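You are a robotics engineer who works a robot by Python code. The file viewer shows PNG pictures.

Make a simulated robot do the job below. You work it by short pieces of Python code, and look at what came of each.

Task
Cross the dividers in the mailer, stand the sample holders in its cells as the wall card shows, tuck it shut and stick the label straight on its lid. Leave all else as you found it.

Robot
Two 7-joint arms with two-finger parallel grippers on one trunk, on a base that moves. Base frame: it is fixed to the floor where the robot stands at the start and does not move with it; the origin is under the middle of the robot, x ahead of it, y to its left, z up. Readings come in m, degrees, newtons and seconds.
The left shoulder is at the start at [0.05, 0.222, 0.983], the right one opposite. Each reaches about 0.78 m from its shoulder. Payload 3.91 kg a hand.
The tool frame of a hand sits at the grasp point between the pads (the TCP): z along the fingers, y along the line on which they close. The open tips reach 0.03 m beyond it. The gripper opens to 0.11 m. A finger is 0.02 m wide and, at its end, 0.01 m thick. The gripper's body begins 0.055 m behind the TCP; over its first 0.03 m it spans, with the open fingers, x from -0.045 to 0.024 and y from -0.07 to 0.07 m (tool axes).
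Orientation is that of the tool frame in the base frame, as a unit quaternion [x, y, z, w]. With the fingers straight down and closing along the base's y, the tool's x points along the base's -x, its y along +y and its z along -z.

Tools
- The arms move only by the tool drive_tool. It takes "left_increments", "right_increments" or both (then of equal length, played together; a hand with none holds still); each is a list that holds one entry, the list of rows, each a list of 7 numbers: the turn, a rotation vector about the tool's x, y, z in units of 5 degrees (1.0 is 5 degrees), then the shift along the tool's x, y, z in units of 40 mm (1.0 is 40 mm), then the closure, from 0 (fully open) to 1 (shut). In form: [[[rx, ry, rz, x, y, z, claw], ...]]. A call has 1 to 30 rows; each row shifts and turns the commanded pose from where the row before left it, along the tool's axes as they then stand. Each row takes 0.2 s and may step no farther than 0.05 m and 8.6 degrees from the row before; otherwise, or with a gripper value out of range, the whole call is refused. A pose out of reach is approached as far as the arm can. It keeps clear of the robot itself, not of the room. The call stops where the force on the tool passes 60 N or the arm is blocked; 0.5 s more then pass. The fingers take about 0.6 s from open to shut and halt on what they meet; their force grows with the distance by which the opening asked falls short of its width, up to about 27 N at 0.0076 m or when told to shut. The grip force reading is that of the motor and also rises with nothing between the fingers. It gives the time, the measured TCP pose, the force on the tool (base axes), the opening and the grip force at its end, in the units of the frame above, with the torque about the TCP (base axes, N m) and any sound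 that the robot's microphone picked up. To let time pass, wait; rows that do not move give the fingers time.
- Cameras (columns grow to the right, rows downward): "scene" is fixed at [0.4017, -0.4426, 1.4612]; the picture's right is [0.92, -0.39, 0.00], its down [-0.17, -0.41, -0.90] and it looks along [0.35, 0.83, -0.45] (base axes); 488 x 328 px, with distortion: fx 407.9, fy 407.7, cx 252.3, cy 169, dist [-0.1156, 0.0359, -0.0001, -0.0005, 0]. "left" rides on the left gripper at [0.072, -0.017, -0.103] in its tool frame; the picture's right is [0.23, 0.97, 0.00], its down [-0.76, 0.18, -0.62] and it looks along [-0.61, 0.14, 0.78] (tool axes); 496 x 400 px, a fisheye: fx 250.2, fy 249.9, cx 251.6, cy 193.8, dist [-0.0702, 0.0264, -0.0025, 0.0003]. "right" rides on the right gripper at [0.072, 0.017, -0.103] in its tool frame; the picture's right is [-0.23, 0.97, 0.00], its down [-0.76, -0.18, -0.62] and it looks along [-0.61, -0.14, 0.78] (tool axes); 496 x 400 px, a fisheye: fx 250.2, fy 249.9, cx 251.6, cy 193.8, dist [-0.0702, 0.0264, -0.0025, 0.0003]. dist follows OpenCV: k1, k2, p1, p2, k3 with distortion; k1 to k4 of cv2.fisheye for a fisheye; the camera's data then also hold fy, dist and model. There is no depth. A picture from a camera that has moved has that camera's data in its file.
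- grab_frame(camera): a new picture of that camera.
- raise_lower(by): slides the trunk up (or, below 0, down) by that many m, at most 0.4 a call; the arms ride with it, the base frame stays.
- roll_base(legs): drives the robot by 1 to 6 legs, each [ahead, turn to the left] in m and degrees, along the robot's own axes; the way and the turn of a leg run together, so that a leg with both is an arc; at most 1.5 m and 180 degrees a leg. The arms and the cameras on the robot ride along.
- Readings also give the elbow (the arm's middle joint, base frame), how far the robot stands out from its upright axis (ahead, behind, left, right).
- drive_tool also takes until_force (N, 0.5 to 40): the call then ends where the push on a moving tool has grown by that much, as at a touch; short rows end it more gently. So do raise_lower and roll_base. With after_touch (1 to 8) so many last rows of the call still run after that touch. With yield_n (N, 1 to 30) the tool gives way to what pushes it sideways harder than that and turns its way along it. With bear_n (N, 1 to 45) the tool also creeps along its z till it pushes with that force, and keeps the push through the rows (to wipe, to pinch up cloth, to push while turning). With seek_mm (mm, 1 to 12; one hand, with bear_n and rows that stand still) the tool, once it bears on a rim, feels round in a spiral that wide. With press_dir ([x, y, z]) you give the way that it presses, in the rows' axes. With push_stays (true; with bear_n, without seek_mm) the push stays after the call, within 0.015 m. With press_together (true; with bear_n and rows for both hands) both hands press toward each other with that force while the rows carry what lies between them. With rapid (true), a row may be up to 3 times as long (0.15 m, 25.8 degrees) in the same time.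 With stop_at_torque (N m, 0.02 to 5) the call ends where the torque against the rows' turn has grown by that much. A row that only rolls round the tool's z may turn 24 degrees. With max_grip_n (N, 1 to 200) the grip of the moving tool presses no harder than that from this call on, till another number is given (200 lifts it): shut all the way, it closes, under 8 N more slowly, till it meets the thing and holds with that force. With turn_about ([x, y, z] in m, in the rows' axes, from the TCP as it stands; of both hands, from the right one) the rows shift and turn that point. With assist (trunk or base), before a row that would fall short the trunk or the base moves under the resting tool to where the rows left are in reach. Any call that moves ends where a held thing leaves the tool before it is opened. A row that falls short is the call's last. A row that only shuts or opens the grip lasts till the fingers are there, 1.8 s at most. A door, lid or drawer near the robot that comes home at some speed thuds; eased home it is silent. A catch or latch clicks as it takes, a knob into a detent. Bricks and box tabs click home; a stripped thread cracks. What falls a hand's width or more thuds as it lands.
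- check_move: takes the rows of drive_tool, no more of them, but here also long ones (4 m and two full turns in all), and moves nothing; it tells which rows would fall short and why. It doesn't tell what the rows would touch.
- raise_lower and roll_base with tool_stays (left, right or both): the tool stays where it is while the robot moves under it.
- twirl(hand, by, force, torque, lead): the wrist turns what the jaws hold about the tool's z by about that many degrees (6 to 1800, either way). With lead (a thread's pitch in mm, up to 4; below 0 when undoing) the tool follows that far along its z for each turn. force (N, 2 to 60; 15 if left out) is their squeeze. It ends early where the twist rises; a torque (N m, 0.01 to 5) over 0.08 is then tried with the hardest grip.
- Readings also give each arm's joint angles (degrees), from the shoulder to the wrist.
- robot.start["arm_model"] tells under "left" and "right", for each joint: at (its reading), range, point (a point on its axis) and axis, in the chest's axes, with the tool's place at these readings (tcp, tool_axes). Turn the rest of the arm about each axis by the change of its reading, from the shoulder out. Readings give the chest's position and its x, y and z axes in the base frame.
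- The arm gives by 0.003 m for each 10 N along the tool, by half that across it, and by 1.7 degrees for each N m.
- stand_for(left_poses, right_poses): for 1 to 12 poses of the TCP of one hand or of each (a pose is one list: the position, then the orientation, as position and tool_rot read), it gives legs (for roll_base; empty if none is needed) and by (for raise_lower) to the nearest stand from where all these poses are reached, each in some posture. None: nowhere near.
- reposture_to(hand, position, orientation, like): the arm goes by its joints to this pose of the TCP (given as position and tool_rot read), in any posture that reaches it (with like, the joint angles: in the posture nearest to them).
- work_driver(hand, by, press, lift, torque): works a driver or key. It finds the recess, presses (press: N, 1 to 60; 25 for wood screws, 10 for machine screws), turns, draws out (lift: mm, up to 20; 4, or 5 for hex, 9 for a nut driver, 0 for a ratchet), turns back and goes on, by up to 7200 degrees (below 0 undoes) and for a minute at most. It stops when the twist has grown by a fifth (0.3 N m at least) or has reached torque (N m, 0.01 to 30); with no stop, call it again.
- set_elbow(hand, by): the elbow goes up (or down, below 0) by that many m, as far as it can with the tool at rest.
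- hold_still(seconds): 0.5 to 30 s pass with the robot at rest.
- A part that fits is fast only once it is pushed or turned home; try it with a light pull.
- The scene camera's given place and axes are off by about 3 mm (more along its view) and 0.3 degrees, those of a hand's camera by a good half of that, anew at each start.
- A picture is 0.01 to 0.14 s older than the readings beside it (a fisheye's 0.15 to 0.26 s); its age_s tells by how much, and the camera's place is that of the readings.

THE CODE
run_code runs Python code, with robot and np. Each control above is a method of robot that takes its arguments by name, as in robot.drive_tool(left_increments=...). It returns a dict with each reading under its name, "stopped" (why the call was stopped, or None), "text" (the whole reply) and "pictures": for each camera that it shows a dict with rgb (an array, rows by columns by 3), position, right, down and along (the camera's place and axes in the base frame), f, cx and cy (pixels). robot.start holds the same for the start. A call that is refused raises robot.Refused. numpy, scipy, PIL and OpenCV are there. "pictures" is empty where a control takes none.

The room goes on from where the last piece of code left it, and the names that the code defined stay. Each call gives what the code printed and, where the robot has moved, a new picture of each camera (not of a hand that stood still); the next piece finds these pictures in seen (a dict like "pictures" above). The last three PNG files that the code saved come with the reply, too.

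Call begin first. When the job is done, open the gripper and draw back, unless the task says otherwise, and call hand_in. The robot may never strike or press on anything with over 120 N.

Request:
begin()

```text
The code runs in /workdir/runs/start0.
t: 0.0
left_position: [0.311, 0.3572, 0.9154]
left_tool_rot: [-0.001, 1.0, 0.0, 0.0]
left_wrist_force: [-0.6, 0.6, 0.1]
left_torque: [0.01, -0.02, 0.02]
left_grip_width: 0.11
left_finger_force: 0.0
left_joint angles: [4.7, 109.4, 10.5, 122.3, 114.5, -92.0, 33.7]
left_elbow: [0.0618, 0.4996, 1.0855]
right_position: [0.3411, 0.0179, 0.9944]
right_tool_rot: [-0.001, 1.0, 0.001, 0.0]
right_wrist_force: [0.7, 0.1, 0.6]
right_torque: [0.03, 0.0, 0.04]
right_grip_width: 0.1099
right_finger_force: 0.0
right_joint angles: [111.4, 10.4, -74.7, 94.4, -66.6, 106.3, -89.7]
right_elbow: [0.3242, -0.2575, 1.0971]
trunk travel left (down, up): [-0.225, 0.257]
robot x, y, heading: [0.0014, -0.0025, 0.1]
stands out: [0.396, 0.293, 0.574, 0.315]
chest position: [-0.0001, -0.0002, 0.9822]
chest axes: [[1.0, 0.0, 0.0], [0.0, 1.0, 0.0], [0.0, 0.0, 1.0]]
at 0 s; pictures: scene, right, left
```

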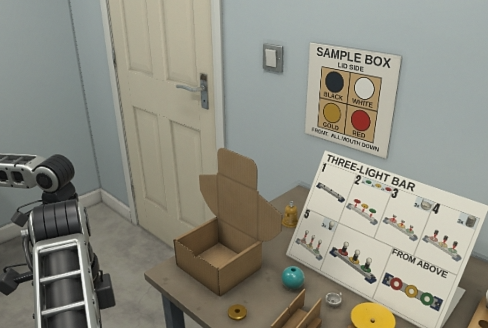

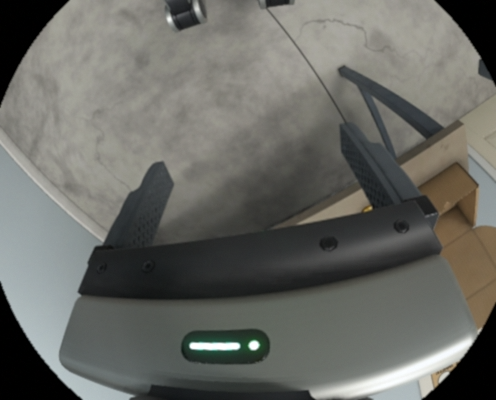

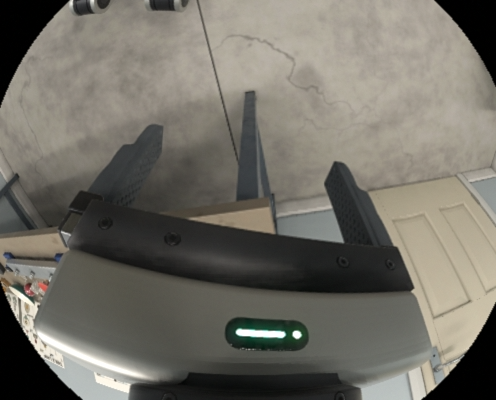

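```python
import numpy as np, cv2, time
from PIL import Image
print(robot.start.keys())
print(robot.start["arm_model"])
p=robot.start["pictures"]
for k in p: print(k,{a:b for a,b in p[k].items() if a!='rgb'})
def save(img,name,s=3,box=None):
    if box is not None:
        img=img[box[1]:box[3],box[0]:box[2]]
    im=cv2.resize(img,None,fx=s,fy=s,interpolation=cv2.INTER_CUBIC)
    Image.fromarray(im).save(name)
save(p['scene']['rgb'],'scene.png',3)
save(p['scene']['rgb'],'card.png',7,(290,30,420,170))
```

```text
dict_keys(['stopped', 'text', 't', 'left_position', 'left_tool_rot', 'left_wrist_force', 'left_torque', 'left_grip_width', 'left_finger_force', 'left_joint angles', 'left_elbow', 'right_position', 'right_tool_rot', 'right_wrist_force', 'right_torque', 'right_grip_width', 'right_finger_force', 'right_joint angles', 'right_elbow', 'trunk travel left (down, up)', 'robot x, y, heading', 'stands out', 'chest position', 'chest axes', 'pictures', 'arm_model'])
{'left': {'at': [4.74, 109.39, 10.46, 122.34, 114.5, -92.05, 33.75], 'range': [[-66.0, 170.0], [-23.0, 147.0], [-147.0, 147.0], [2.0, 144.0], [-164.0, 164.0], [-115.0, 115.0], [-172.0, 172.0]], 'point': [[0.05, 0.1578, 0.0], [0.05, 0.2222, 0.0], [0.0475, 0.3065, 0.0295], [0.0611, 0.5018, 0.1035], [0.1476, 0.4659, 0.1151], [0.3103, 0.3571, 0.1221], [0.3103, 0.3571, 0.0671]], 'axis': [[0.0, -1.0, 0.0], [0.9966, 0.0, 0.0827], [0.0275, -0.9433, -0.3308], [0.2576, 0.3265, -0.9094], [-0.8307, 0.5555, -0.0359], [-0.5559, -0.8313, 0.0001], [-0.0001, 0.0002, 1.0]], 'slides': [False, False, False, False, False, False, False], 'tcp': [0.3103, 0.357, -0.0679], 'tool_axes': [[-1.0, 0.0004, -0.0001], [0.0004, 1.0, -0.0002], [0.0001, -0.0002, -1.0]]}, 'right': {'at': [111.38, 10.39, -74.7, 94.39, -66.61, 106.27, -89.7], 'range':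 [[-66.0, 170.0], [-23.0, 147.0], [-147.0, 147.0], [2.0, 144.0], [-164.0, 164.0], [-115.0, 115.0], [-172.0, 172.0]], 'point': [[0.05, -0.1578, 0.0], [0.05, -0.2222, 0.0], [0.1318, -0.2383, 0.032], [0.3239, -0.2569, 0.1129], [0.3419, -0.1706, 0.1464], [0.341, 0.0173, 0.2014], [0.341, 0.0174, 0.1464]], 'axis': [[0.0, -1.0, 0.0], [0.3645, 0.0, -0.9312], [0.9159, -0.1803, 0.3585], [-0.3959, -0.2595, 0.8809], [-0.0045, 0.9598, 0.2808], [-1.0, -0.0046, -0.0002], [0.0002, 0.0006, -1.0]], 'slides': [False, False, False, False, False, False, False], 'tcp': [0.341, 0.0175, 0.0114], 'tool_axes': [[-1.0, 0.0007, -0.0002], [0.0007, 1.0, 0.0006], [0.0002, 0.0006, -1.0]]}}
scene {'position': array([ 0.4017, -0.4426,  1.4612]), 'right': array([ 0.9217, -0.388 ,  0.    ]), 'down': array([-0.1727, -0.4103, -0.8954]), 'along': array([ 0.3474,  0.8253, -0.4452]), 'f': 407.9, 'cx': 252.3, 'cy': 169.0, 'fy': 407.7, 'dist': array([-1.156e-01,  3.590e-02, -1.000e-04, -5.000e-04,  0.000e+00]), 'model': 'radial', 'age_s': 0.077}
right {'position': array([0.2685, 0.0351, 1.0972]), 'right': array([2.282e-01, 9.736e-01, 2.000e-04]), 'down': array([ 0.7609, -0.1784,  0.6238]), 'along': array([ 0.6075, -0.1423, -0.7815]), 'f': 250.2, 'cx': 251.6, 'cy': 193.8, 'fy': 249.9, 'dist': array([-0.0702,  0.0264, -0.0025,  0.0003]), 'model': 'fisheye', 'age_s': 0.201}
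left {'position': array([0.2385, 0.3417, 1.0191]), 'right': array([-2.265e-01,  9.740e-01, -8.000e-04]), 'down': array([0.7617, 0.1776, 0.6231]), 'along': array([ 0.607 ,  0.1405, -0.7821]), 'f': 250.2, 'cx': 251.6, 'cy': 193.8, 'fy': 249.9, 'dist': array([-0.0702,  0.0264, -0.0025,  0.0003]), 'model': 'fisheye', 'age_s': 0.203}
at 0 s; pictures: scene.png, card.png
```

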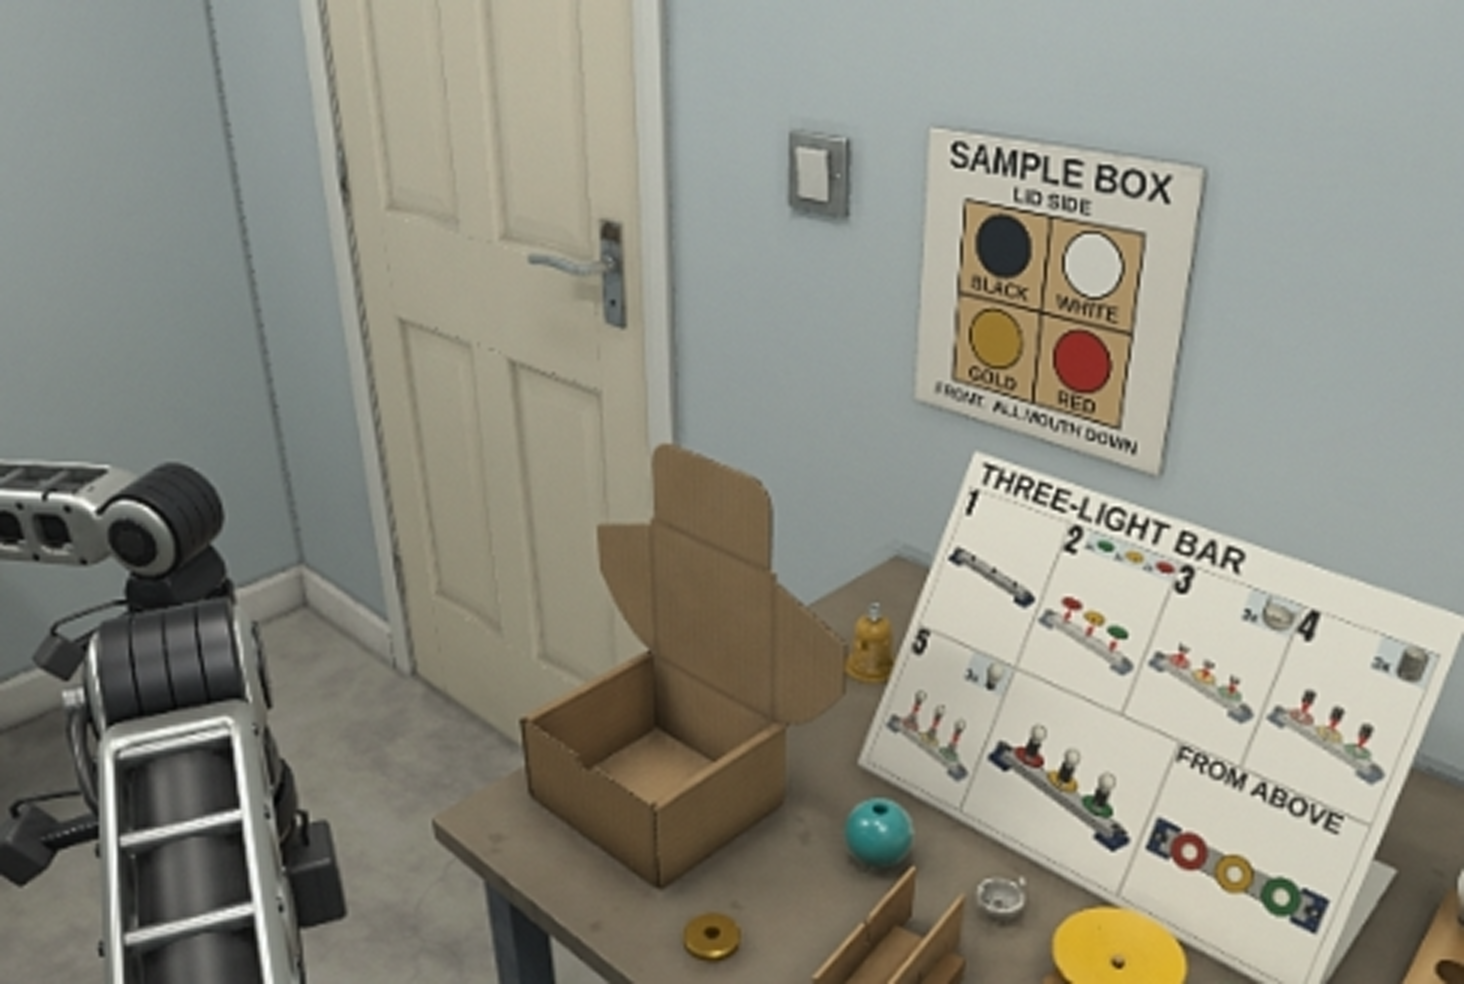

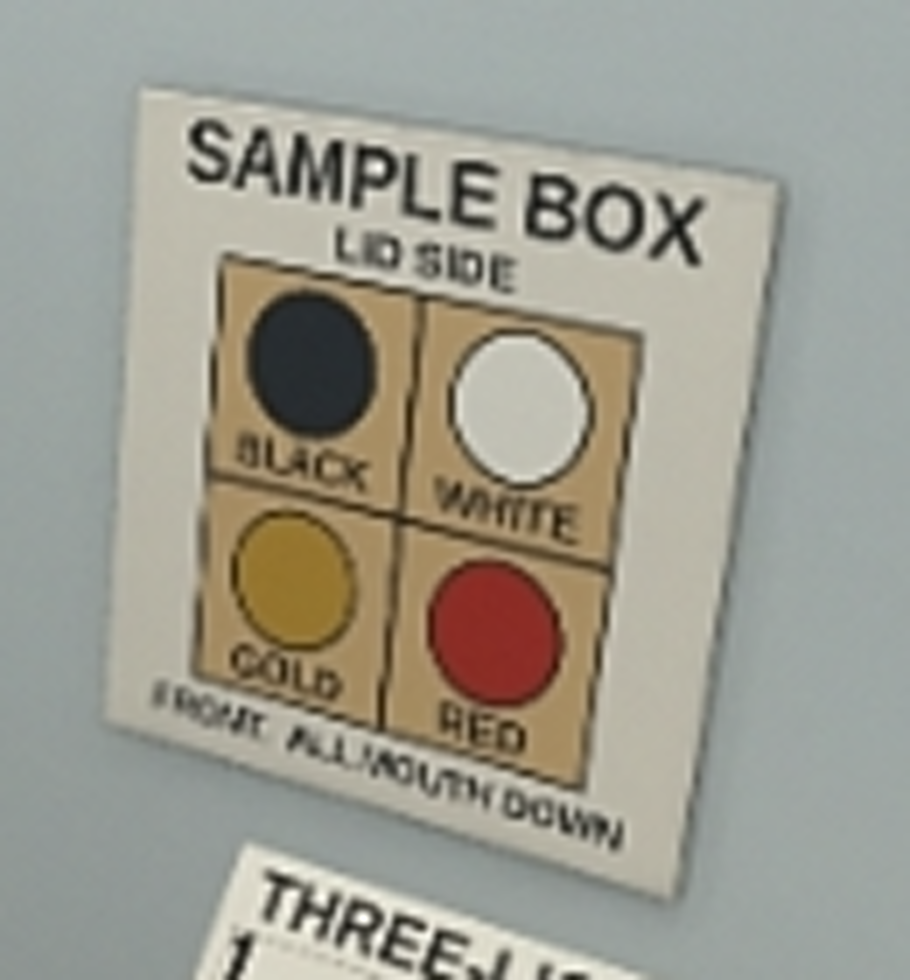

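```python
from scipy.spatial.transform import Rotation as Rot, Slerp
np.set_printoptions(precision=4,suppress=True,linewidth=150)
S={'last':robot.start}
def ray(pic,uv):
    uv=np.array(uv,float).reshape(-1,1,2)
    K=np.array([[pic['f'],0,pic['cx']],[0,pic['fy'],pic['cy']],[0,0,1]])
    if pic['model']=='fisheye':
        # own inversion
        xd=(uv[:,0,0]-pic['cx'])/pic['f']; yd=(uv[:,0,1]-pic['cy'])/pic['fy']
        td=np.hypot(xd,yd); th=td.copy(); k=pic['dist']
        for _ in range(20):
            f=th*(1+k[0]*th**2+k[1]*th**4+k[2]*th**6+k[3]*th**8)-td
            df=1+3*k[0]*th**2+5*k[1]*th**4+7*k[2]*th**6+9*k[3]*th**8
            th=th-f/df
        s=np.sin(th)/np.maximum(td,1e-9)
        d=np.stack([xd*s,yd*s,np.cos(th)],1)
    else:
        n=cv2.undistortPointsIter(uv,K,np.array(pic['dist']),None,None,(3,50,1e-9)).reshape(-1,2)
        d=np.c_[n,np.ones(len(n))]; d/=np.linalg.norm(d,axis=1)[:,None]
    M=np.array([pic['right'],pic['down'],pic['along']])
    d=d@M
    return d[0] if len(d)==1 else d
def proj(pic,P):
    P=np.array(P,float); one=P.ndim==1; P=P.reshape(-1,3)
    M=np.array([pic['right'],pic['down'],pic['along']])
    c=(P-pic['position'])@M.T; k=pic['dist']
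    if pic['model']=='fisheye':
        r=np.hypot(c[:,0],c[:,1]); th=np.arctan2(r,c[:,2])
        td=th*(1+k[0]*th**2+k[1]*th**4+k[2]*th**6+k[3]*th**8)
        x=c[:,0]/np.maximum(r,1e-9)*td; y=c[:,1]/np.maximum(r,1e-9)*td
    else:
        x0=c[:,0]/c[:,2]; y0=c[:,1]/c[:,2]; r2=x0**2+y0**2
        g=1+k[0]*r2+k[1]*r2**2+k[4]*r2**3
        x=x0*g+2*k[2]*x0*y0+k[3]*(r2+2*x0**2); y=y0*g+k[2]*(r2+2*y0**2)+2*k[3]*x0*y0
    uv=np.c_[x*pic['f']+pic['cx'],y*pic['fy']+pic['cy']]
    return uv[0] if one else uv
def onz(pic,uv,z):
    d=ray(pic,uv); o=np.array(pic['position'])
    if d.ndim==1: return o+d*(z-o[2])/d[2]
    return o+d*((z-o[2])/d[:,2])[:,None]
def tri(*obs):
    A=np.zeros((3,3)); b=np.zeros(3); L=[]
    for pic,uv in obs:
        d=ray(pic,uv); o=np.array(pic['position']); Pm=np.eye(3)-np.outer(d,d); A+=Pm; b+=Pm@o; L.append((Pm,o))
    X=np.linalg.solve(A,b)
    return X,[round(float(np.linalg.norm(Pm@(X-o)))*1000,1) for Pm,o in L]
sc0=p['scene']; r0=p['right']; l0=p['left']
print(tri((sc0,(144.5,274)),(r0,(462,123)),(l0,(271,198))))
for z in (0.7,0.75,0.8):
    print(z,onz(sc0,[(144.5,274),(219.5,294),(176,264),(261,268),(298,185),(300,320)],z))
```

```text
(array([0.4578, 0.422 , 0.7455]), [1.9, 3.1, 4.9])
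0.7 [[0.4632 0.4785 0.7   ]
 [0.6322 0.3256 0.7   ]
 [0.5556 0.4881 0.7   ]
 [0.7742 0.3788 0.7   ]
 [1.1053 0.7705 0.7   ]
 [0.783  0.1647 0.7   ]]
0.75 [[0.4592 0.418  0.75  ]
 [0.6171 0.2751 0.75  ]
 [0.5455 0.4269 0.75  ]
 [0.7497 0.3248 0.75  ]
 [1.0591 0.6908 0.75  ]
 [0.7579 0.1248 0.75  ]]
0.8 [[0.4551 0.3575 0.8   ]
 [0.6019 0.2247 0.8   ]
 [0.5354 0.3658 0.8   ]
 [0.7253 0.2709 0.8   ]
 [1.0129 0.6112 0.8   ]
 [0.7329 0.0849 0.8   ]]
at 0 s; pictures: none, as the robot has not moved
```

```python
def upd(r):
    S['last']=r
    for k,v in (r.get('pictures') or {}).items(): S['pic_'+k]=v
    return r
def pose(h,r=None):
    r=r or S['last']
    return np.array(r[h+'_position'],float),Rot.from_quat(r[h+'_tool_rot'])
G={'left':0.0,'right':0.0}
def cl(w): return float(np.clip(1-w/0.11,0,1))
def RZ(zdir,ydir):
    z=np.array(zdir,float); z/=np.linalg.norm(z); y=np.array(ydir,float); y=y-z*(y@z); y/=np.linalg.norm(y)
    return Rot.from_matrix(np.c_[np.cross(y,z),y,z])
def DOWN(yaw=0,pitch=0,roll=0):
    # yaw about base z; pitch>0: fingers lean forward (away along heading); roll>0: fingers lean to the left
    return Rot.from_euler('z',yaw,degrees=True)*Rot.from_euler('x',roll,degrees=True)*Rot.from_euler('y',-pitch,degrees=True)*Rot.from_quat([0,1,0,0])
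def mkrows(p0,R0,wps,g,step=0.03,ang=7.0,n=None):
    rows=[]
    for wp in wps:
        p1=np.array(wp[0],float) if wp[0] is not None else p0; R1=wp[1] if wp[1] is not None else R0
        gg=wp[2] if len(wp)>2 else g
        a=np.degrees((R0.inv()*R1).magnitude()); d=np.linalg.norm(p1-p0)
        k=n or max(1,int(np.ceil(max(d/step,a/ang)-1e-6)))
        rv=(R0.inv()*R1).as_rotvec()/k
        Rc=R0
        for i in range(k):
            sh=Rc.inv().apply((p1-p0)/k)
            rows.append([*(np.degrees(rv)/5),*(sh/0.04),gg])
            Rc=Rc*Rot.from_rotvec(rv)
        p0,R0,g=p1,R1,gg
    return [[float(x) for x in r] for r in rows]
def st(h,r=None):
    r=r or S['last']; p_,R=pose(h,r); M=R.as_matrix()
    print(h,'t%.1f'%r['t'],'p',p_,'z',M[:,2].round(3),'y',M[:,1].round(3),'F',r[h+'_wrist_force'],'T',r[h+'_torque'],'w',r[h+'_grip_width'],'gf',r[h+'_finger_force'],'STOP:'+str(r['stopped']) if r['stopped'] else '')
def extra(r):
    known=('t:','left_','right_','trunk travel','robot x','stands out','chest ')
    for l in r['text'].split('\n'):
        if l.strip() and not l.startswith(known): print('   >>',l)
def path(h,wps,g=None,step=0.03,ang=7.0,q=False,hold=0,**kw):
    if g is not None: G[h]=g
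    p0,R0=pose(h)
    rows=mkrows(p0,R0,wps,G[h],step,ang)
    G[h]=rows[-1][6]
    rows+= [[0,0,0,0,0,0,G[h]]]*hold
    while rows:
        r=upd(robot.drive_tool(**{h+'_increments':[rows[:30]]},**kw)); rows=rows[30:]
        if not q or r['stopped']: extra(r)
        if r['stopped']: break
    if not q: st(h)
    return r
def go(h,p_=None,R=None,**kw): return path(h,[(p_,R)],**kw)
def rel(h,d,**kw): return go(h,pose(h)[0]+np.array(d,float),None,**kw)
def grip(h,w=None,c=None,n=1,**kw):
    G[h]=cl(w) if c is None else c
    r=upd(robot.drive_tool(**{h+'_increments':[[[0,0,0,0,0,0,G[h]]]*n]},**kw)); extra(r); st(h); return r
def chk(h,wps,step=0.1,ang=25):
    p0,R0=pose(h); rows=mkrows(p0,R0,wps,G[h],step,ang)
    r=robot.check_move(**{h+'_increments':[rows]}); print(r['text']); return r
def snap(c):
    r=robot.grab_frame(camera=c); S['pic_'+c]=r['pictures'][c]; return r['pictures'][c]
r=upd(robot.raise_lower(by=0.2)); print(r['text'])
chk('right',[((0.45,0.0,1.2),DOWN(0,25))])
```

```text
t: 3.0
left_position: [0.3101, 0.3565, 1.1141]
left_tool_rot: [-0.001, 1.0, 0.0, 0.0]
left_wrist_force: [-0.7, -0.8, 0.2]
left_torque: [0.01, 0.0, 0.0]
left_grip_width: 0.11
left_finger_force: 0.0
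left_joint angles: [4.8, 109.5, 10.7, 122.2, 114.7, -92.3, 33.7]
left_elbow: [0.062, 0.5006, 1.2838]
right_position: [0.3402, 0.0163, 1.1944]
right_tool_rot: [0.0, 1.0, 0.001, 0.0]
right_wrist_force: [-0.4, 0.9, 0.0]
right_torque: [-0.01, 0.0, -0.01]
right_grip_width: 0.1099
right_finger_force: 0.0
right_joint angles: [111.5, 10.3, -74.6, 94.2, -66.5, 106.5, -89.7]
right_elbow: [0.3259, -0.2558, 1.2915]
trunk travel left (down, up): [-0.425, 0.057]
robot x, y, heading: [0.0014, -0.0025, 0.1]
stands out: [0.396, 0.293, 0.573, 0.315]
chest position: [-0.0013, 0.0004, 1.1813]
chest axes: [[1.0, 0.0, 0.0], [0.0, 1.0, 0.0], [0.0, 0.0, 1.0]]
every row is in reach
at 3 s; pictures: scene, right, left
```

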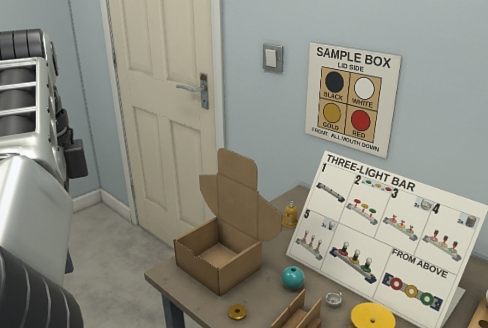

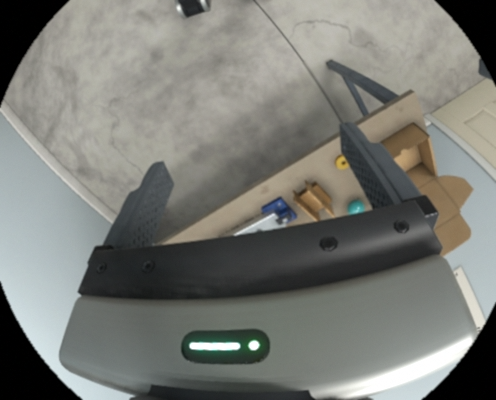

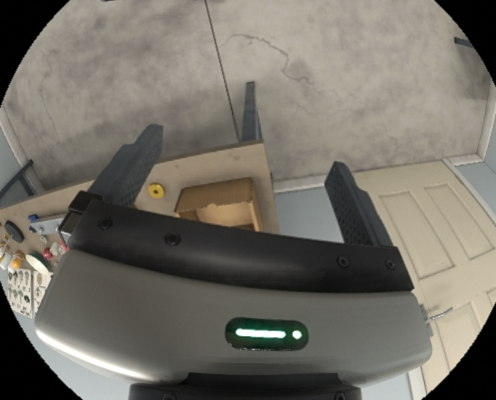

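```python
pr=seen['right']
print(onz(pr,[(413,92),(340,135),(250,190),(170,238)],0.745))
go('right',(0.48,-0.1,1.25),DOWN(0,35))
go('left',(0.45,0.3,1.2),DOWN(0,30))
for c in ('left','right'):
    pp=snap(c); save(pp['rgb'][::-1,::-1],c+'.png',3)
```

```text
[[ 0.4612  0.4218  0.745 ]
 [ 0.5616  0.1958  0.745 ]
 [ 0.6817 -0.0663  0.745 ]
 [ 0.8236 -0.3883  0.745 ]]
   >> right joints allow a turn about the tool's z of: [280.0, -60.0]
right t4.9 p [ 0.4783 -0.1006  1.249 ] z [ 0.576 -0.    -0.817] y [-0.005  1.    -0.004] F [-0.1, 0.6, -0.3] T [-0.01, 0.02, 0.01] w 0.1099 gf 0.2 
   >> left joints allow a turn about the tool's z of: [210.0, -140.0]
left t6.6 p [0.452  0.2965 1.1992] z [ 0.5    0.001 -0.866] y [0.001 1.    0.002] F [0.3, -0.2, 0.2] T [0.03, -0.02, 0.03] w 0.11 gf 0.1
at 7 s; pictures: scene, right, left, left.png, right.png
```

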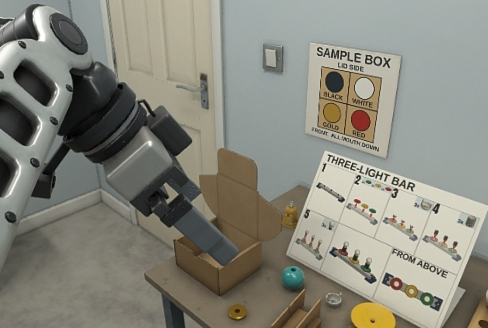

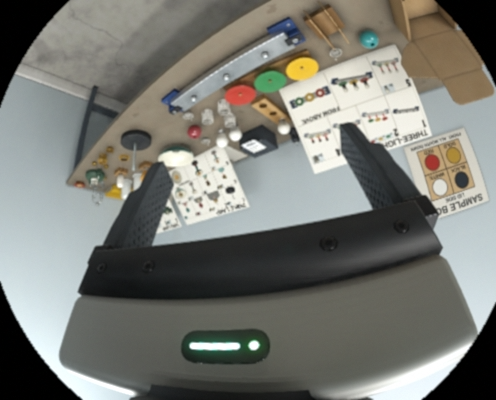

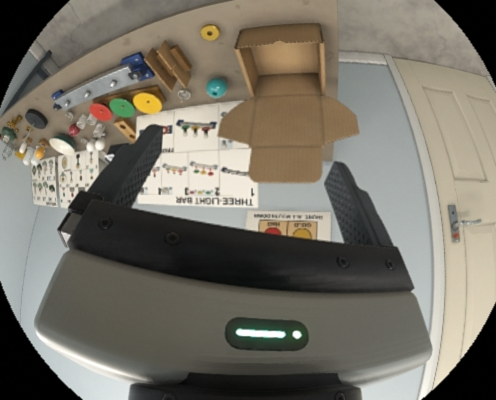

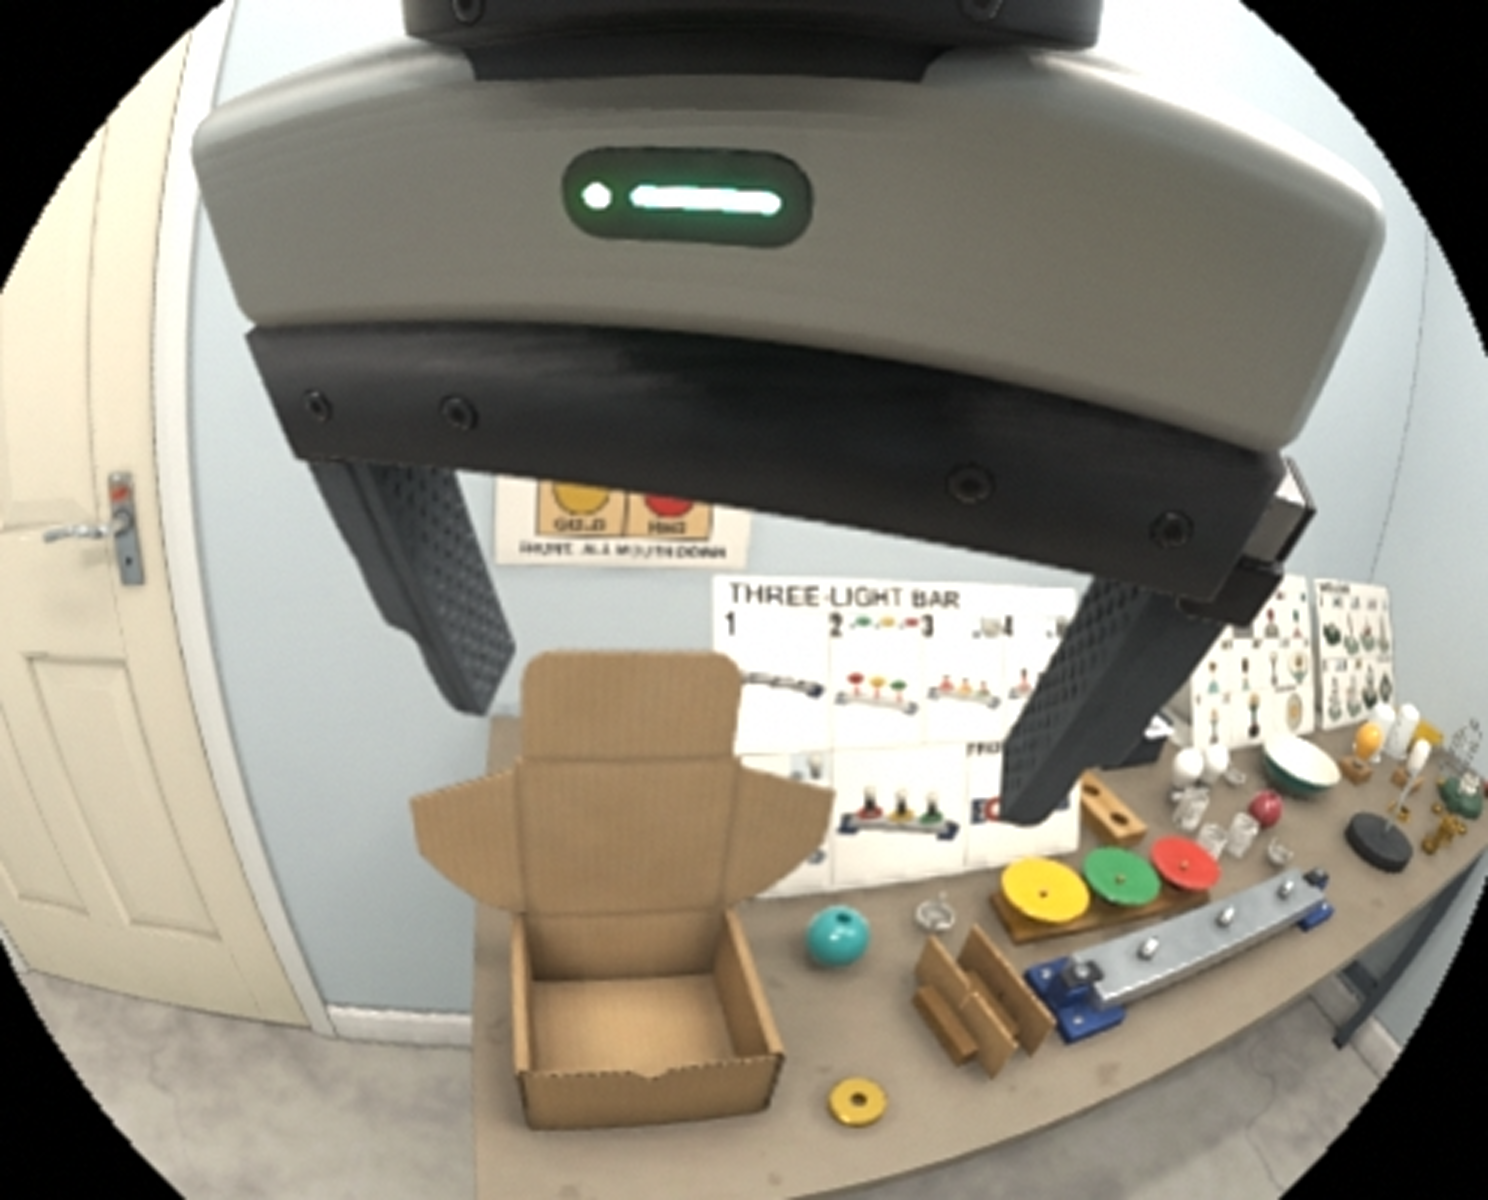

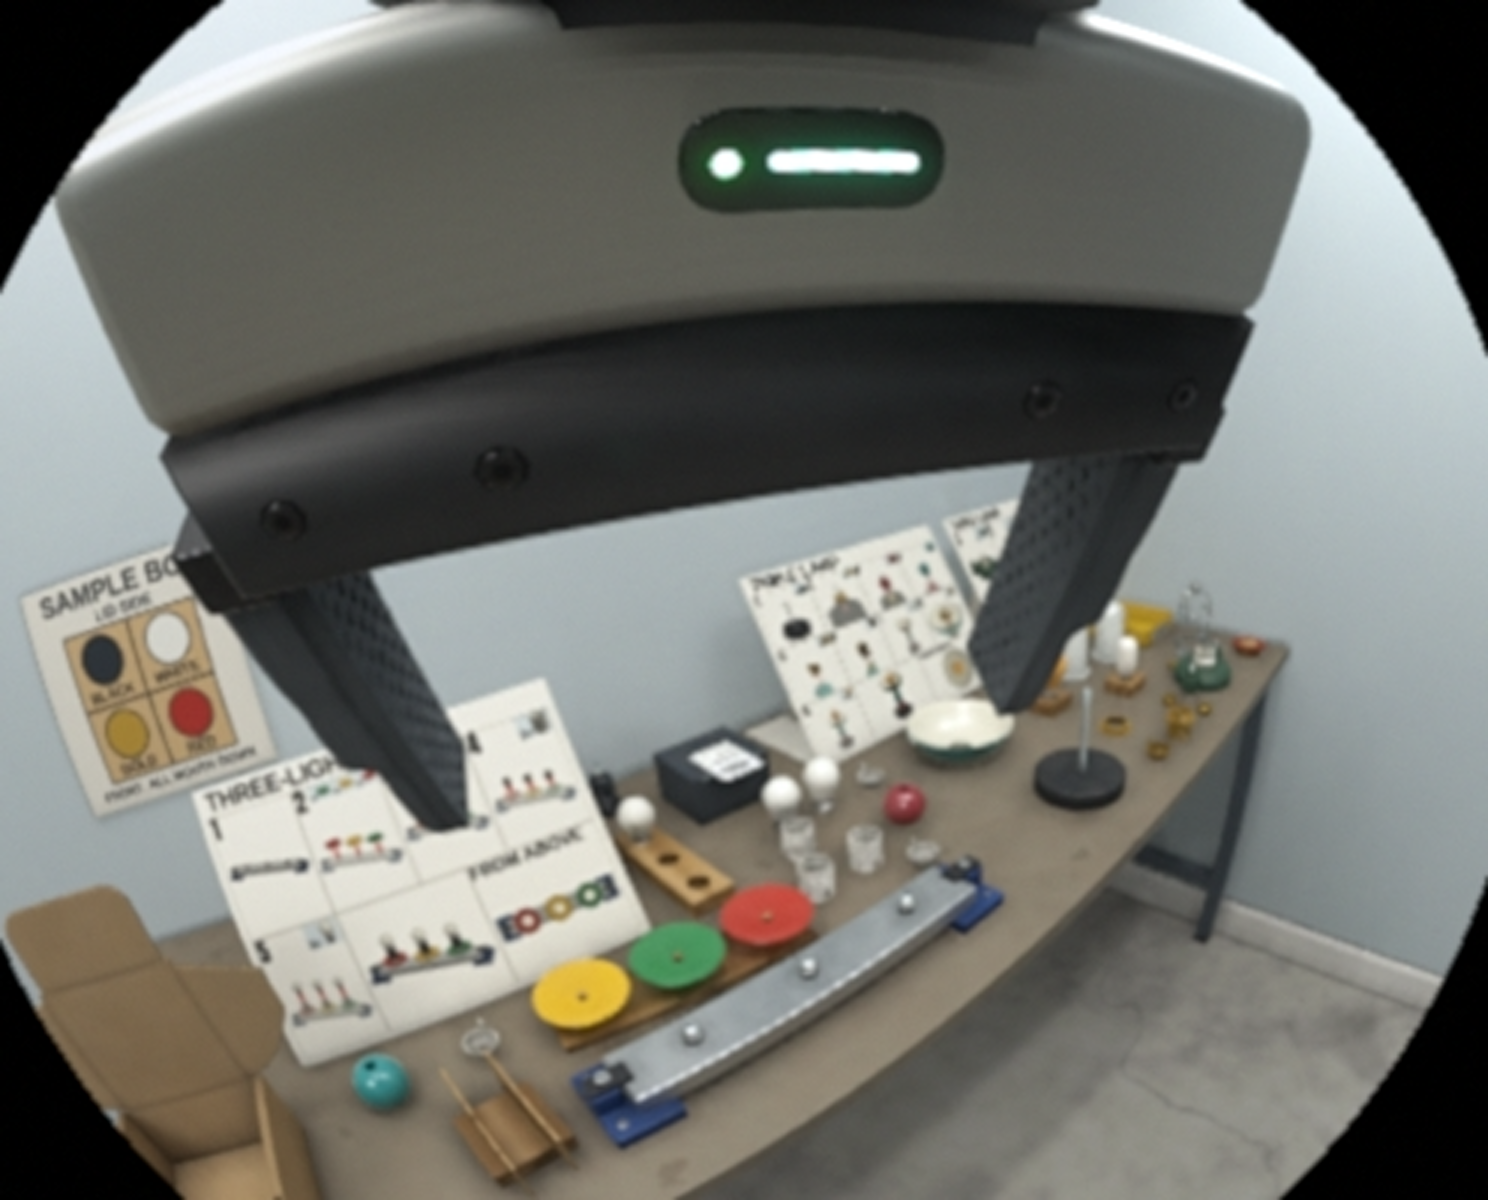

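```python
def view(pic,target,fov=50,size=(1000,800),up=(0,0,1)):
    o=np.array(pic['position']); a=np.array(target,float)-o; a/=np.linalg.norm(a)
    rr=np.cross(a,np.array(up,float)); rr/=np.linalg.norm(rr); dd=np.cross(a,rr)
    f=size[0]/2/np.tan(np.radians(fov/2))
    X,Y=np.meshgrid(np.arange(size[0])-size[0]/2,np.arange(size[1])-size[1]/2)
    D=a[None]*f+X.reshape(-1,1)*rr+Y.reshape(-1,1)*dd
    uv=proj(pic,o+D/f).reshape(size[1],size[0],2).astype(np.float32)
    im=cv2.remap(pic['rgb'],uv[...,0],uv[...,1],cv2.INTER_CUBIC)
    vp=dict(rgb=im,position=o,right=rr,down=dd,along=a,f=f,fy=f,cx=size[0]/2,cy=size[1]/2,dist=np.zeros(5),model='radial')
    return vp
def put(im,name): Image.fromarray(im).save(name)
chk('left',[((0.2,0.6,1.2),DOWN(100,35))])
chk('right',[((0.3,-0.5,1.25),DOWN(-60,35))])
```

```text
every row is in reach
right hand would fall short: row 5 (row 5: joint 1, 6 at its end (1 is at the shoulder); short by 0.078 m and 11.0 degrees; another posture of the arm reaches the last pose; with assist the robot looks for a place from which the rows are in reach)
at 7 s; pictures: scene
```

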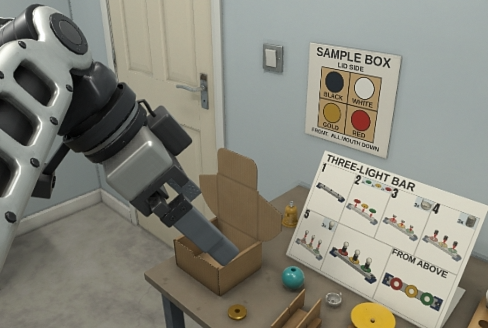

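```python
go('left',(0.2,0.6,1.2),DOWN(100,35))
go('right',(0.45,-0.3,1.25),DOWN(-45,35))
for c in ('left','right'):
    pp=snap(c); save(pp['rgb'][::-1,::-1],c+'.png',2)
```

```text
>> left joints allow a turn about the tool's z of: [260.0, -80.0]
left t10.1 p [0.1992 0.6045 1.2008] z [-0.095  0.563 -0.821] y [-0.985 -0.172 -0.004] F [0.2, -0.3, 0.8] T [0.0, 0.0, 0.0] w 0.11 gf 0.0 
   >> right joints allow a turn about the tool's z of: [260.0, -80.0]
right t12.0 p [ 0.4518 -0.2992  1.2495] z [ 0.402 -0.408 -0.82 ] y [0.713 0.701 0.   ] F [0.1, 0.2, 0.2] T [0.0, -0.01, 0.02] w 0.1099 gf 0.0
at 12 s; pictures: scene, right, left, left.png, right.png
```

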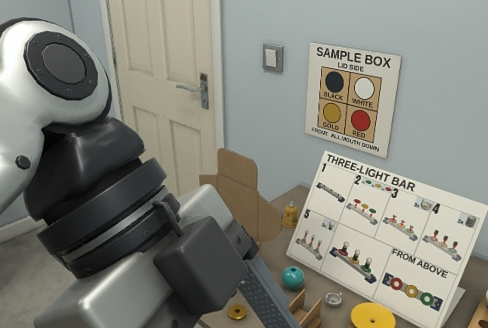

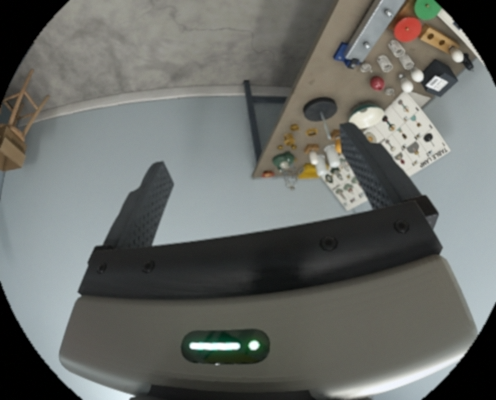

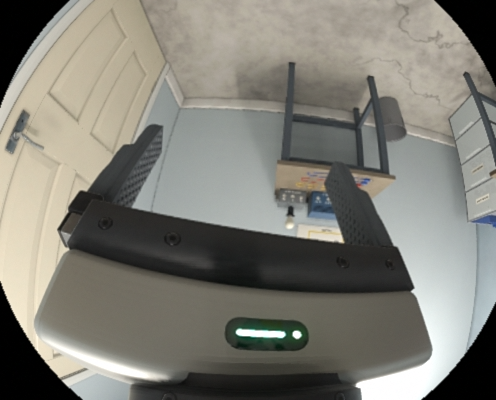

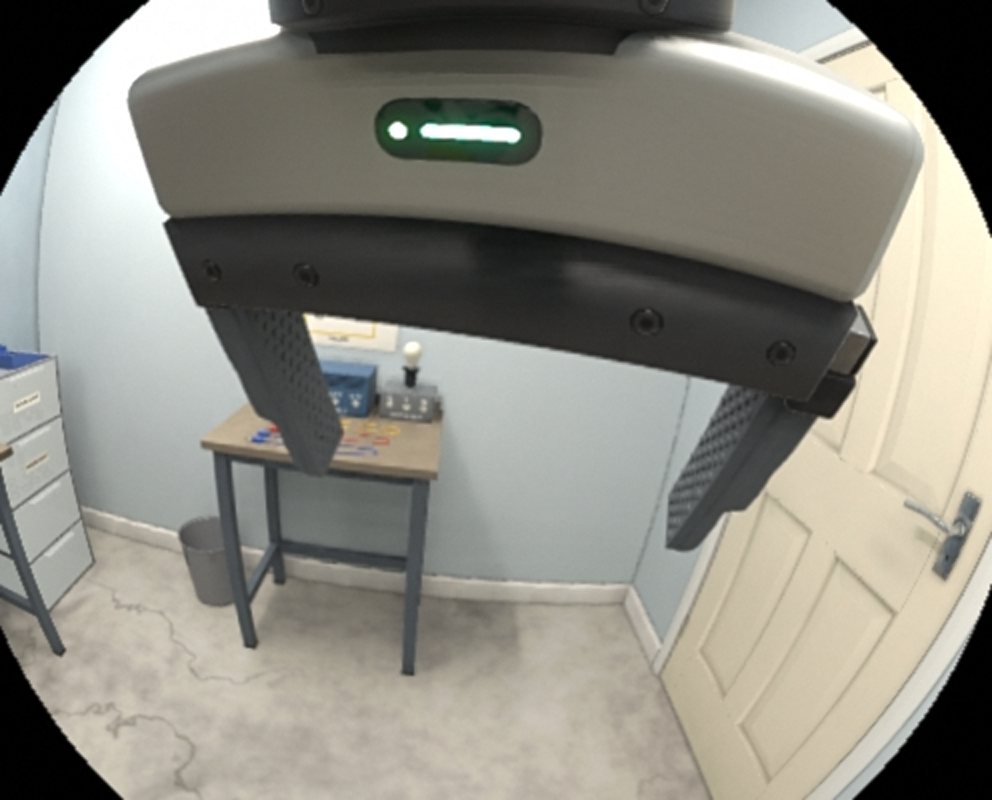

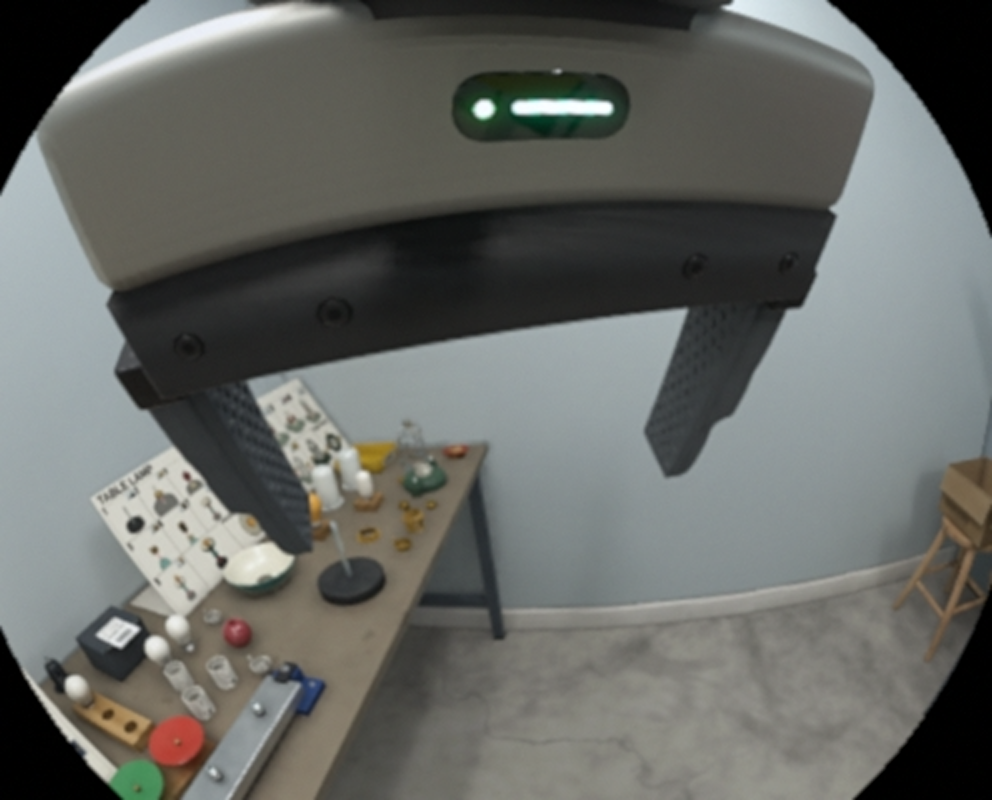

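```python
pr=S['pic_right']
print(onz(pr,[(253,177),(290,97),(335,5)],0.745))
go('left',(0.33,0.3,1.2),DOWN(0,0))
go('right',(0.36,-0.2,1.2),DOWN(0,-25))
r=upd(robot.roll_base(legs=[[0,24]])); print(r['text'])
for c in ('left','right'):
    pp=snap(c); save(pp['rgb'][::-1,::-1],c+'.png',2)
```

```text
[[ 1.2385 -1.3458  0.745 ]
 [ 0.931  -0.6531  0.745 ]
 [ 0.7709 -0.282   0.745 ]]
   >> left joints allow a turn about the tool's z of: [220.0, -150.0]
left t15.5 p [0.3299 0.3008 1.1983] z [-0.004 -0.002 -1.   ] y [-0.006  1.    -0.002] F [0.0, -0.2, -0.8] T [0.01, -0.03, -0.03] w 0.11 gf 0.0 
   >> right joints allow a turn about the tool's z of: [320.0, -50.0]
right t18.0 p [ 0.357  -0.1995  1.2   ] z [-0.425  0.003 -0.905] y [-0.003  1.     0.005] F [0.3, 0.8, -0.4] T [-0.04, -0.01, 0.02] w 0.1099 gf 0.0 
t: 20.0
left_position: [0.1808, 0.4096, 1.1981]
left_tool_rot: [-0.21, 0.978, -0.002, -0.002]
left_wrist_force: [-0.1, 0.0, 0.1]
left_torque: [-0.01, -0.03, 0.02]
left_grip_width: 0.11
left_finger_force: 0.1
left_joint angles: [-5.6, 127.7, 27.4, 112.8, 132.1, -91.2, 34.9]
left_elbow: [-0.1032, 0.451, 1.3699]
right_position: [0.4088, -0.037, 1.1989]
right_tool_rot: [-0.203, 0.955, -0.044, -0.213]
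right_wrist_force: [-0.9, 0.5, -0.7]
right_torque: [-0.01, 0.01, 0.01]
right_grip_width: 0.1099
right_finger_force: 0.0
right_joint angles: [129.6, 40.6, -109.5, 92.7, -40.3, 112.2, -126.5]
right_elbow: [0.3825, -0.2713, 1.3307]
trunk travel left (down, up): [-0.425, 0.058]
robot x, y, heading: [0.0002, -0.0022, 24.0]
stands out: [0.497, 0.293, 0.527, 0.472]
chest position: [-0.0013, 0.0011, 1.1831]
chest axes: [[0.9147, 0.4041, 0.0001], [-0.4041, 0.9147, -0.0001], [-0.0001, 0.0001, 1.0]]
at 20 s; pictures: scene, right, left, left.png, right.png
```

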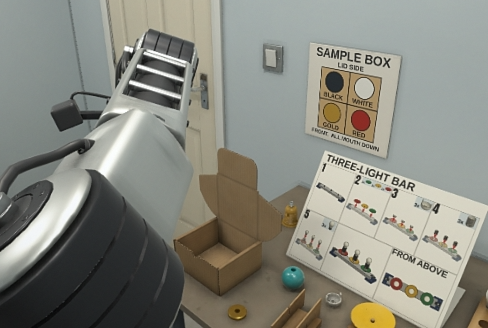

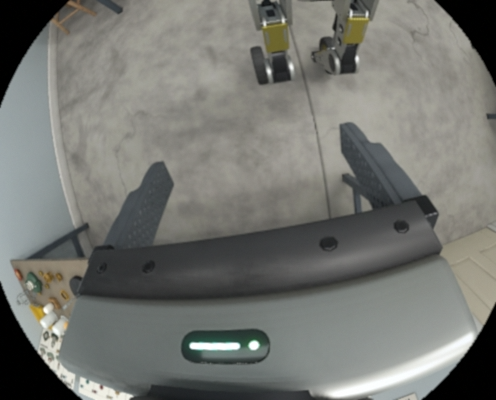

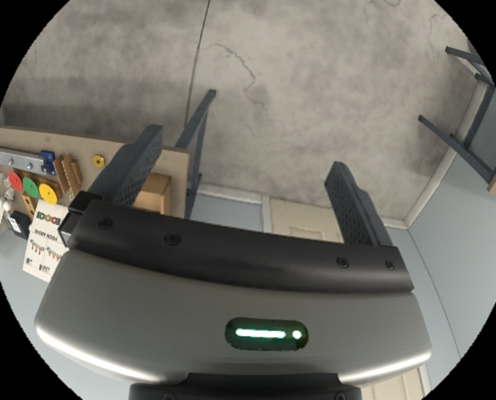

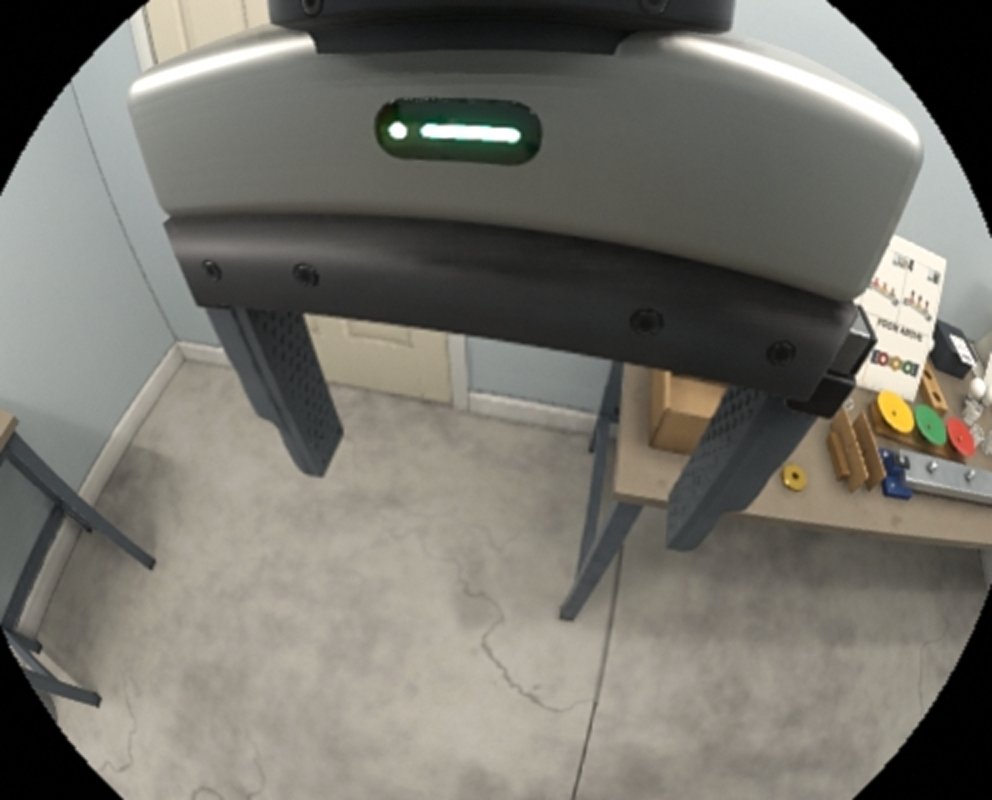

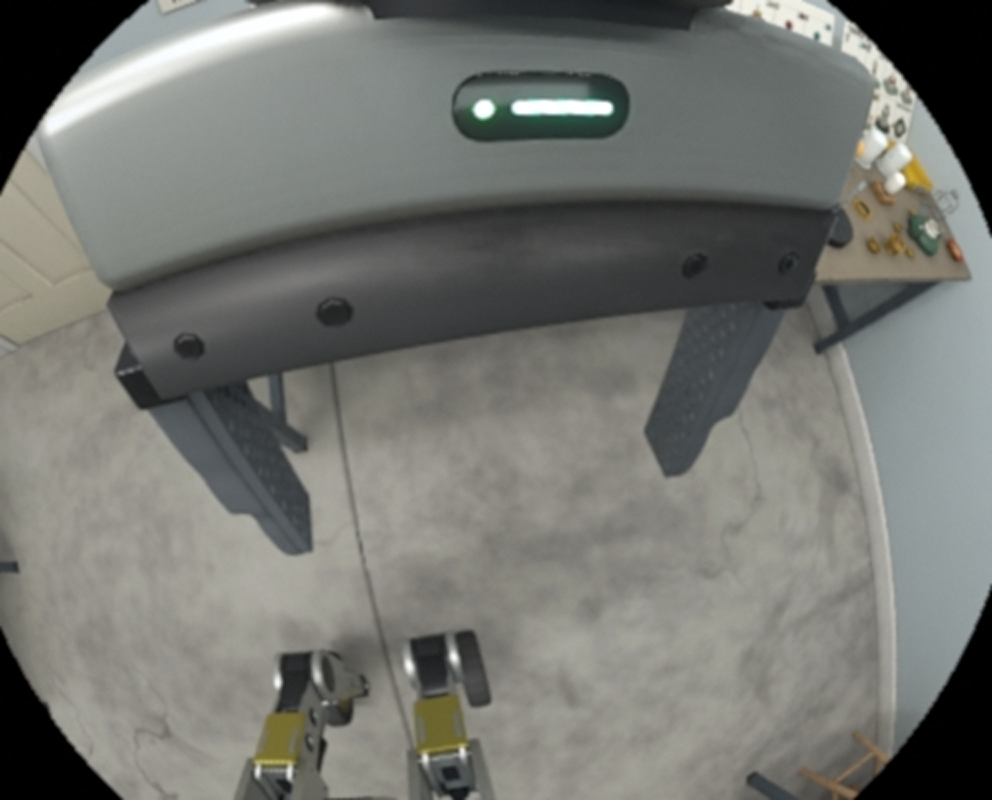

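```python
TH=23.7; RW=Rot.from_euler('z',TH,degrees=True); OW=np.array([0.461,0.422,0.0])
def toW(P): return RW.inv().apply(np.array(P,float)-OW)
def toB(P): return RW.apply(np.array(P,float))+OW
def picW(pic):
    if pic.get('W'): return pic
    q=dict(pic); q['position']=toW(pic['position'])
    for k in ('right','down','along'): q[k]=RW.inv().apply(np.array(pic[k],float))
    q['W']=True; return q
def upd(r):
    S['last']=r
    for k,v in (r.get('pictures') or {}).items(): S['pic_'+k]=picW(v)
    return r
def pose(h,r=None):
    r=r or S['last']
    return toW(r[h+'_position']),RW.inv()*Rot.from_quat(r[h+'_tool_rot'])
def force(h,r=None):
    r=r or S['last']; return RW.inv().apply(np.array(r[h+'_wrist_force'],float))
def torque(h,r=None):
    r=r or S['last']; return RW.inv().apply(np.array(r[h+'_torque'],float))
def st(h,r=None):
    r=r or S['last']; p_,R=pose(h,r); M=R.as_matrix()
    print(h,'t%.1f'%r['t'],'p',p_,'z',M[:,2].round(3),'y',M[:,1].round(3),'F',force(h,r).round(1),'T',torque(h,r).round(2),'w',r[h+'_grip_width'],'gf',r[h+'_finger_force'],'STOP:'+str(r['stopped']) if r['stopped'] else '')
def snap(c):
    r=robot.grab_frame(camera=c); S['pic_'+c]=picW(r['pictures'][c]); return S['pic_'+c]
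def base(r=None):
    r=r or S['last']; x,y,hd=r['robot x, y, heading']; w=toW([x,y,0]); return np.array([w[0],w[1],hd-TH])
def info():
    r=S['last']; print('base',base(),'chest z',r['chest position'][2],'out',r['stands out'],'trunk',r['trunk travel left (down, up)'])
    for h in ('left','right'):
        st(h); print('    joints',r[h+'_joint angles'],'elbow',toW(r[h+'_elbow']))
def repost(h,p_,R,like=None):
    kw={} if like is None else {'like':[float(x) for x in like]}
    r=upd(robot.reposture_to(hand=h,position=[float(x) for x in toB(p_)],orientation=[float(x) for x in (RW*R).as_quat()],**kw)); extra(r); st(h); print('    joints',r[h+'_joint angles'],'elbow',toW(r[h+'_elbow'])); return r
def PB(p_,R): return [float(x) for x in (*toB(p_),*(RW*R).as_quat())]
sc0=picW(sc0)
info()
print('gold',onz(sc0,(290,225),0.745),'back corner',onz(sc0,(298,185),0.745))
chk('left',[((-0.25,0.1,1.15),DOWN(0,-55))])
```

```text
base [-0.5924 -0.2032  0.3   ] chest z 1.1831 out [0.497, 0.293, 0.527, 0.472] trunk [-0.425, 0.058]
left t20.0 p [-0.2616  0.1013  1.1981] z [-0.005 -0.003 -1.   ] y [-0.009  1.    -0.003] F [-0.1  0.   0.1] T [-0.02 -0.02  0.02] w 0.11 gf 0.1 
    joints [-5.6, 127.7, 27.4, 112.8, 132.1, -91.2, 34.9] elbow [-0.505   0.2533  1.3699]
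right t20.0 p [-0.2323 -0.3993  1.1989] z [-0.424  0.    -0.905] y [-0.005  1.     0.002] F [-0.6  0.8 -0.7] T [-0.01  0.01  0.01] w 0.1099 gf 0.0 
    joints [129.6, 40.6, -109.5, 92.7, -40.3, 112.2, -126.5] elbow [-0.3505 -0.6033  1.3307]
gold [ 0.441  -0.1298  0.745 ] back corner [0.6632 0.0112 0.745 ]
left hand would fall short: row 3 (row 3: joint 2, 6 at its end (1 is at the shoulder); short by 0.005 m and 6.0 degrees; another posture of the arm reaches the last pose; with assist the robot looks for a place from which the rows are in reach)
at 20 s; pictures: scene
```

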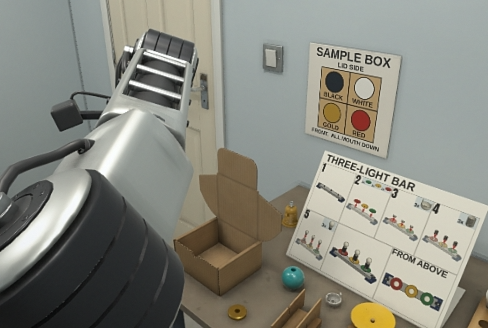

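```python
r=chk('left',[((-0.3,0.15,1.1),DOWN(-110,15))])
r=chk('left',[((-0.3,0.15,1.1),DOWN(-90,20))])
```

```text
every row is in reach
every row is in reach
at 20 s; pictures: scene
```

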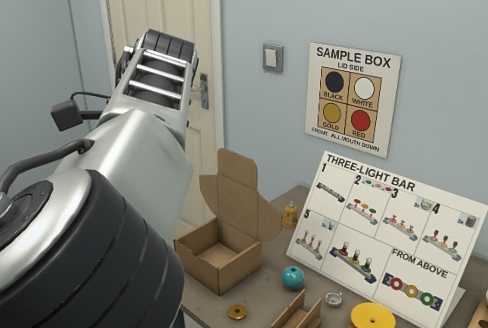

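```python
go('left',(-0.3,0.15,1.1),DOWN(-110,15))
pp=snap('left'); save(pp['rgb'][::-1,::-1],'left.png',3); info()
```

```text
>> left joints allow a turn about the tool's z of: [100.0, -240.0]
left t23.7 p [-0.3003  0.149   1.1005] z [-0.087 -0.242 -0.966] y [ 0.939 -0.345  0.002] F [ 0.9 -0.3  0.8] T [-0.01 -0.01  0.01] w 0.11 gf 0.1 
base [-0.5924 -0.2032  0.4   ] chest z 1.1831 out [0.497, 0.293, 0.581, 0.472] trunk [-0.425, 0.058]
left t23.7 p [-0.3003  0.149   1.1005] z [-0.087 -0.242 -0.966] y [ 0.939 -0.345  0.002] F [ 0.9 -0.3  0.8] T [-0.01 -0.01  0.01] w 0.11 gf 0.1 
    joints [-4.1, 88.9, 25.9, 120.0, 115.5, -105.8, -74.3] elbow [-0.5276  0.3211  1.1837]
right t23.7 p [-0.2322 -0.3993  1.1989] z [-0.422  0.002 -0.906] y [-0.002  1.     0.004] F [-0.5  0.1  0.1] T [0.02 0.05 0.04] w 0.1099 gf 0.2 
    joints [129.6, 40.6, -109.5, 92.7, -40.3, 112.2, -126.5] elbow [-0.3505 -0.6033  1.3307]
at 24 s; pictures: scene, left, left.png
```

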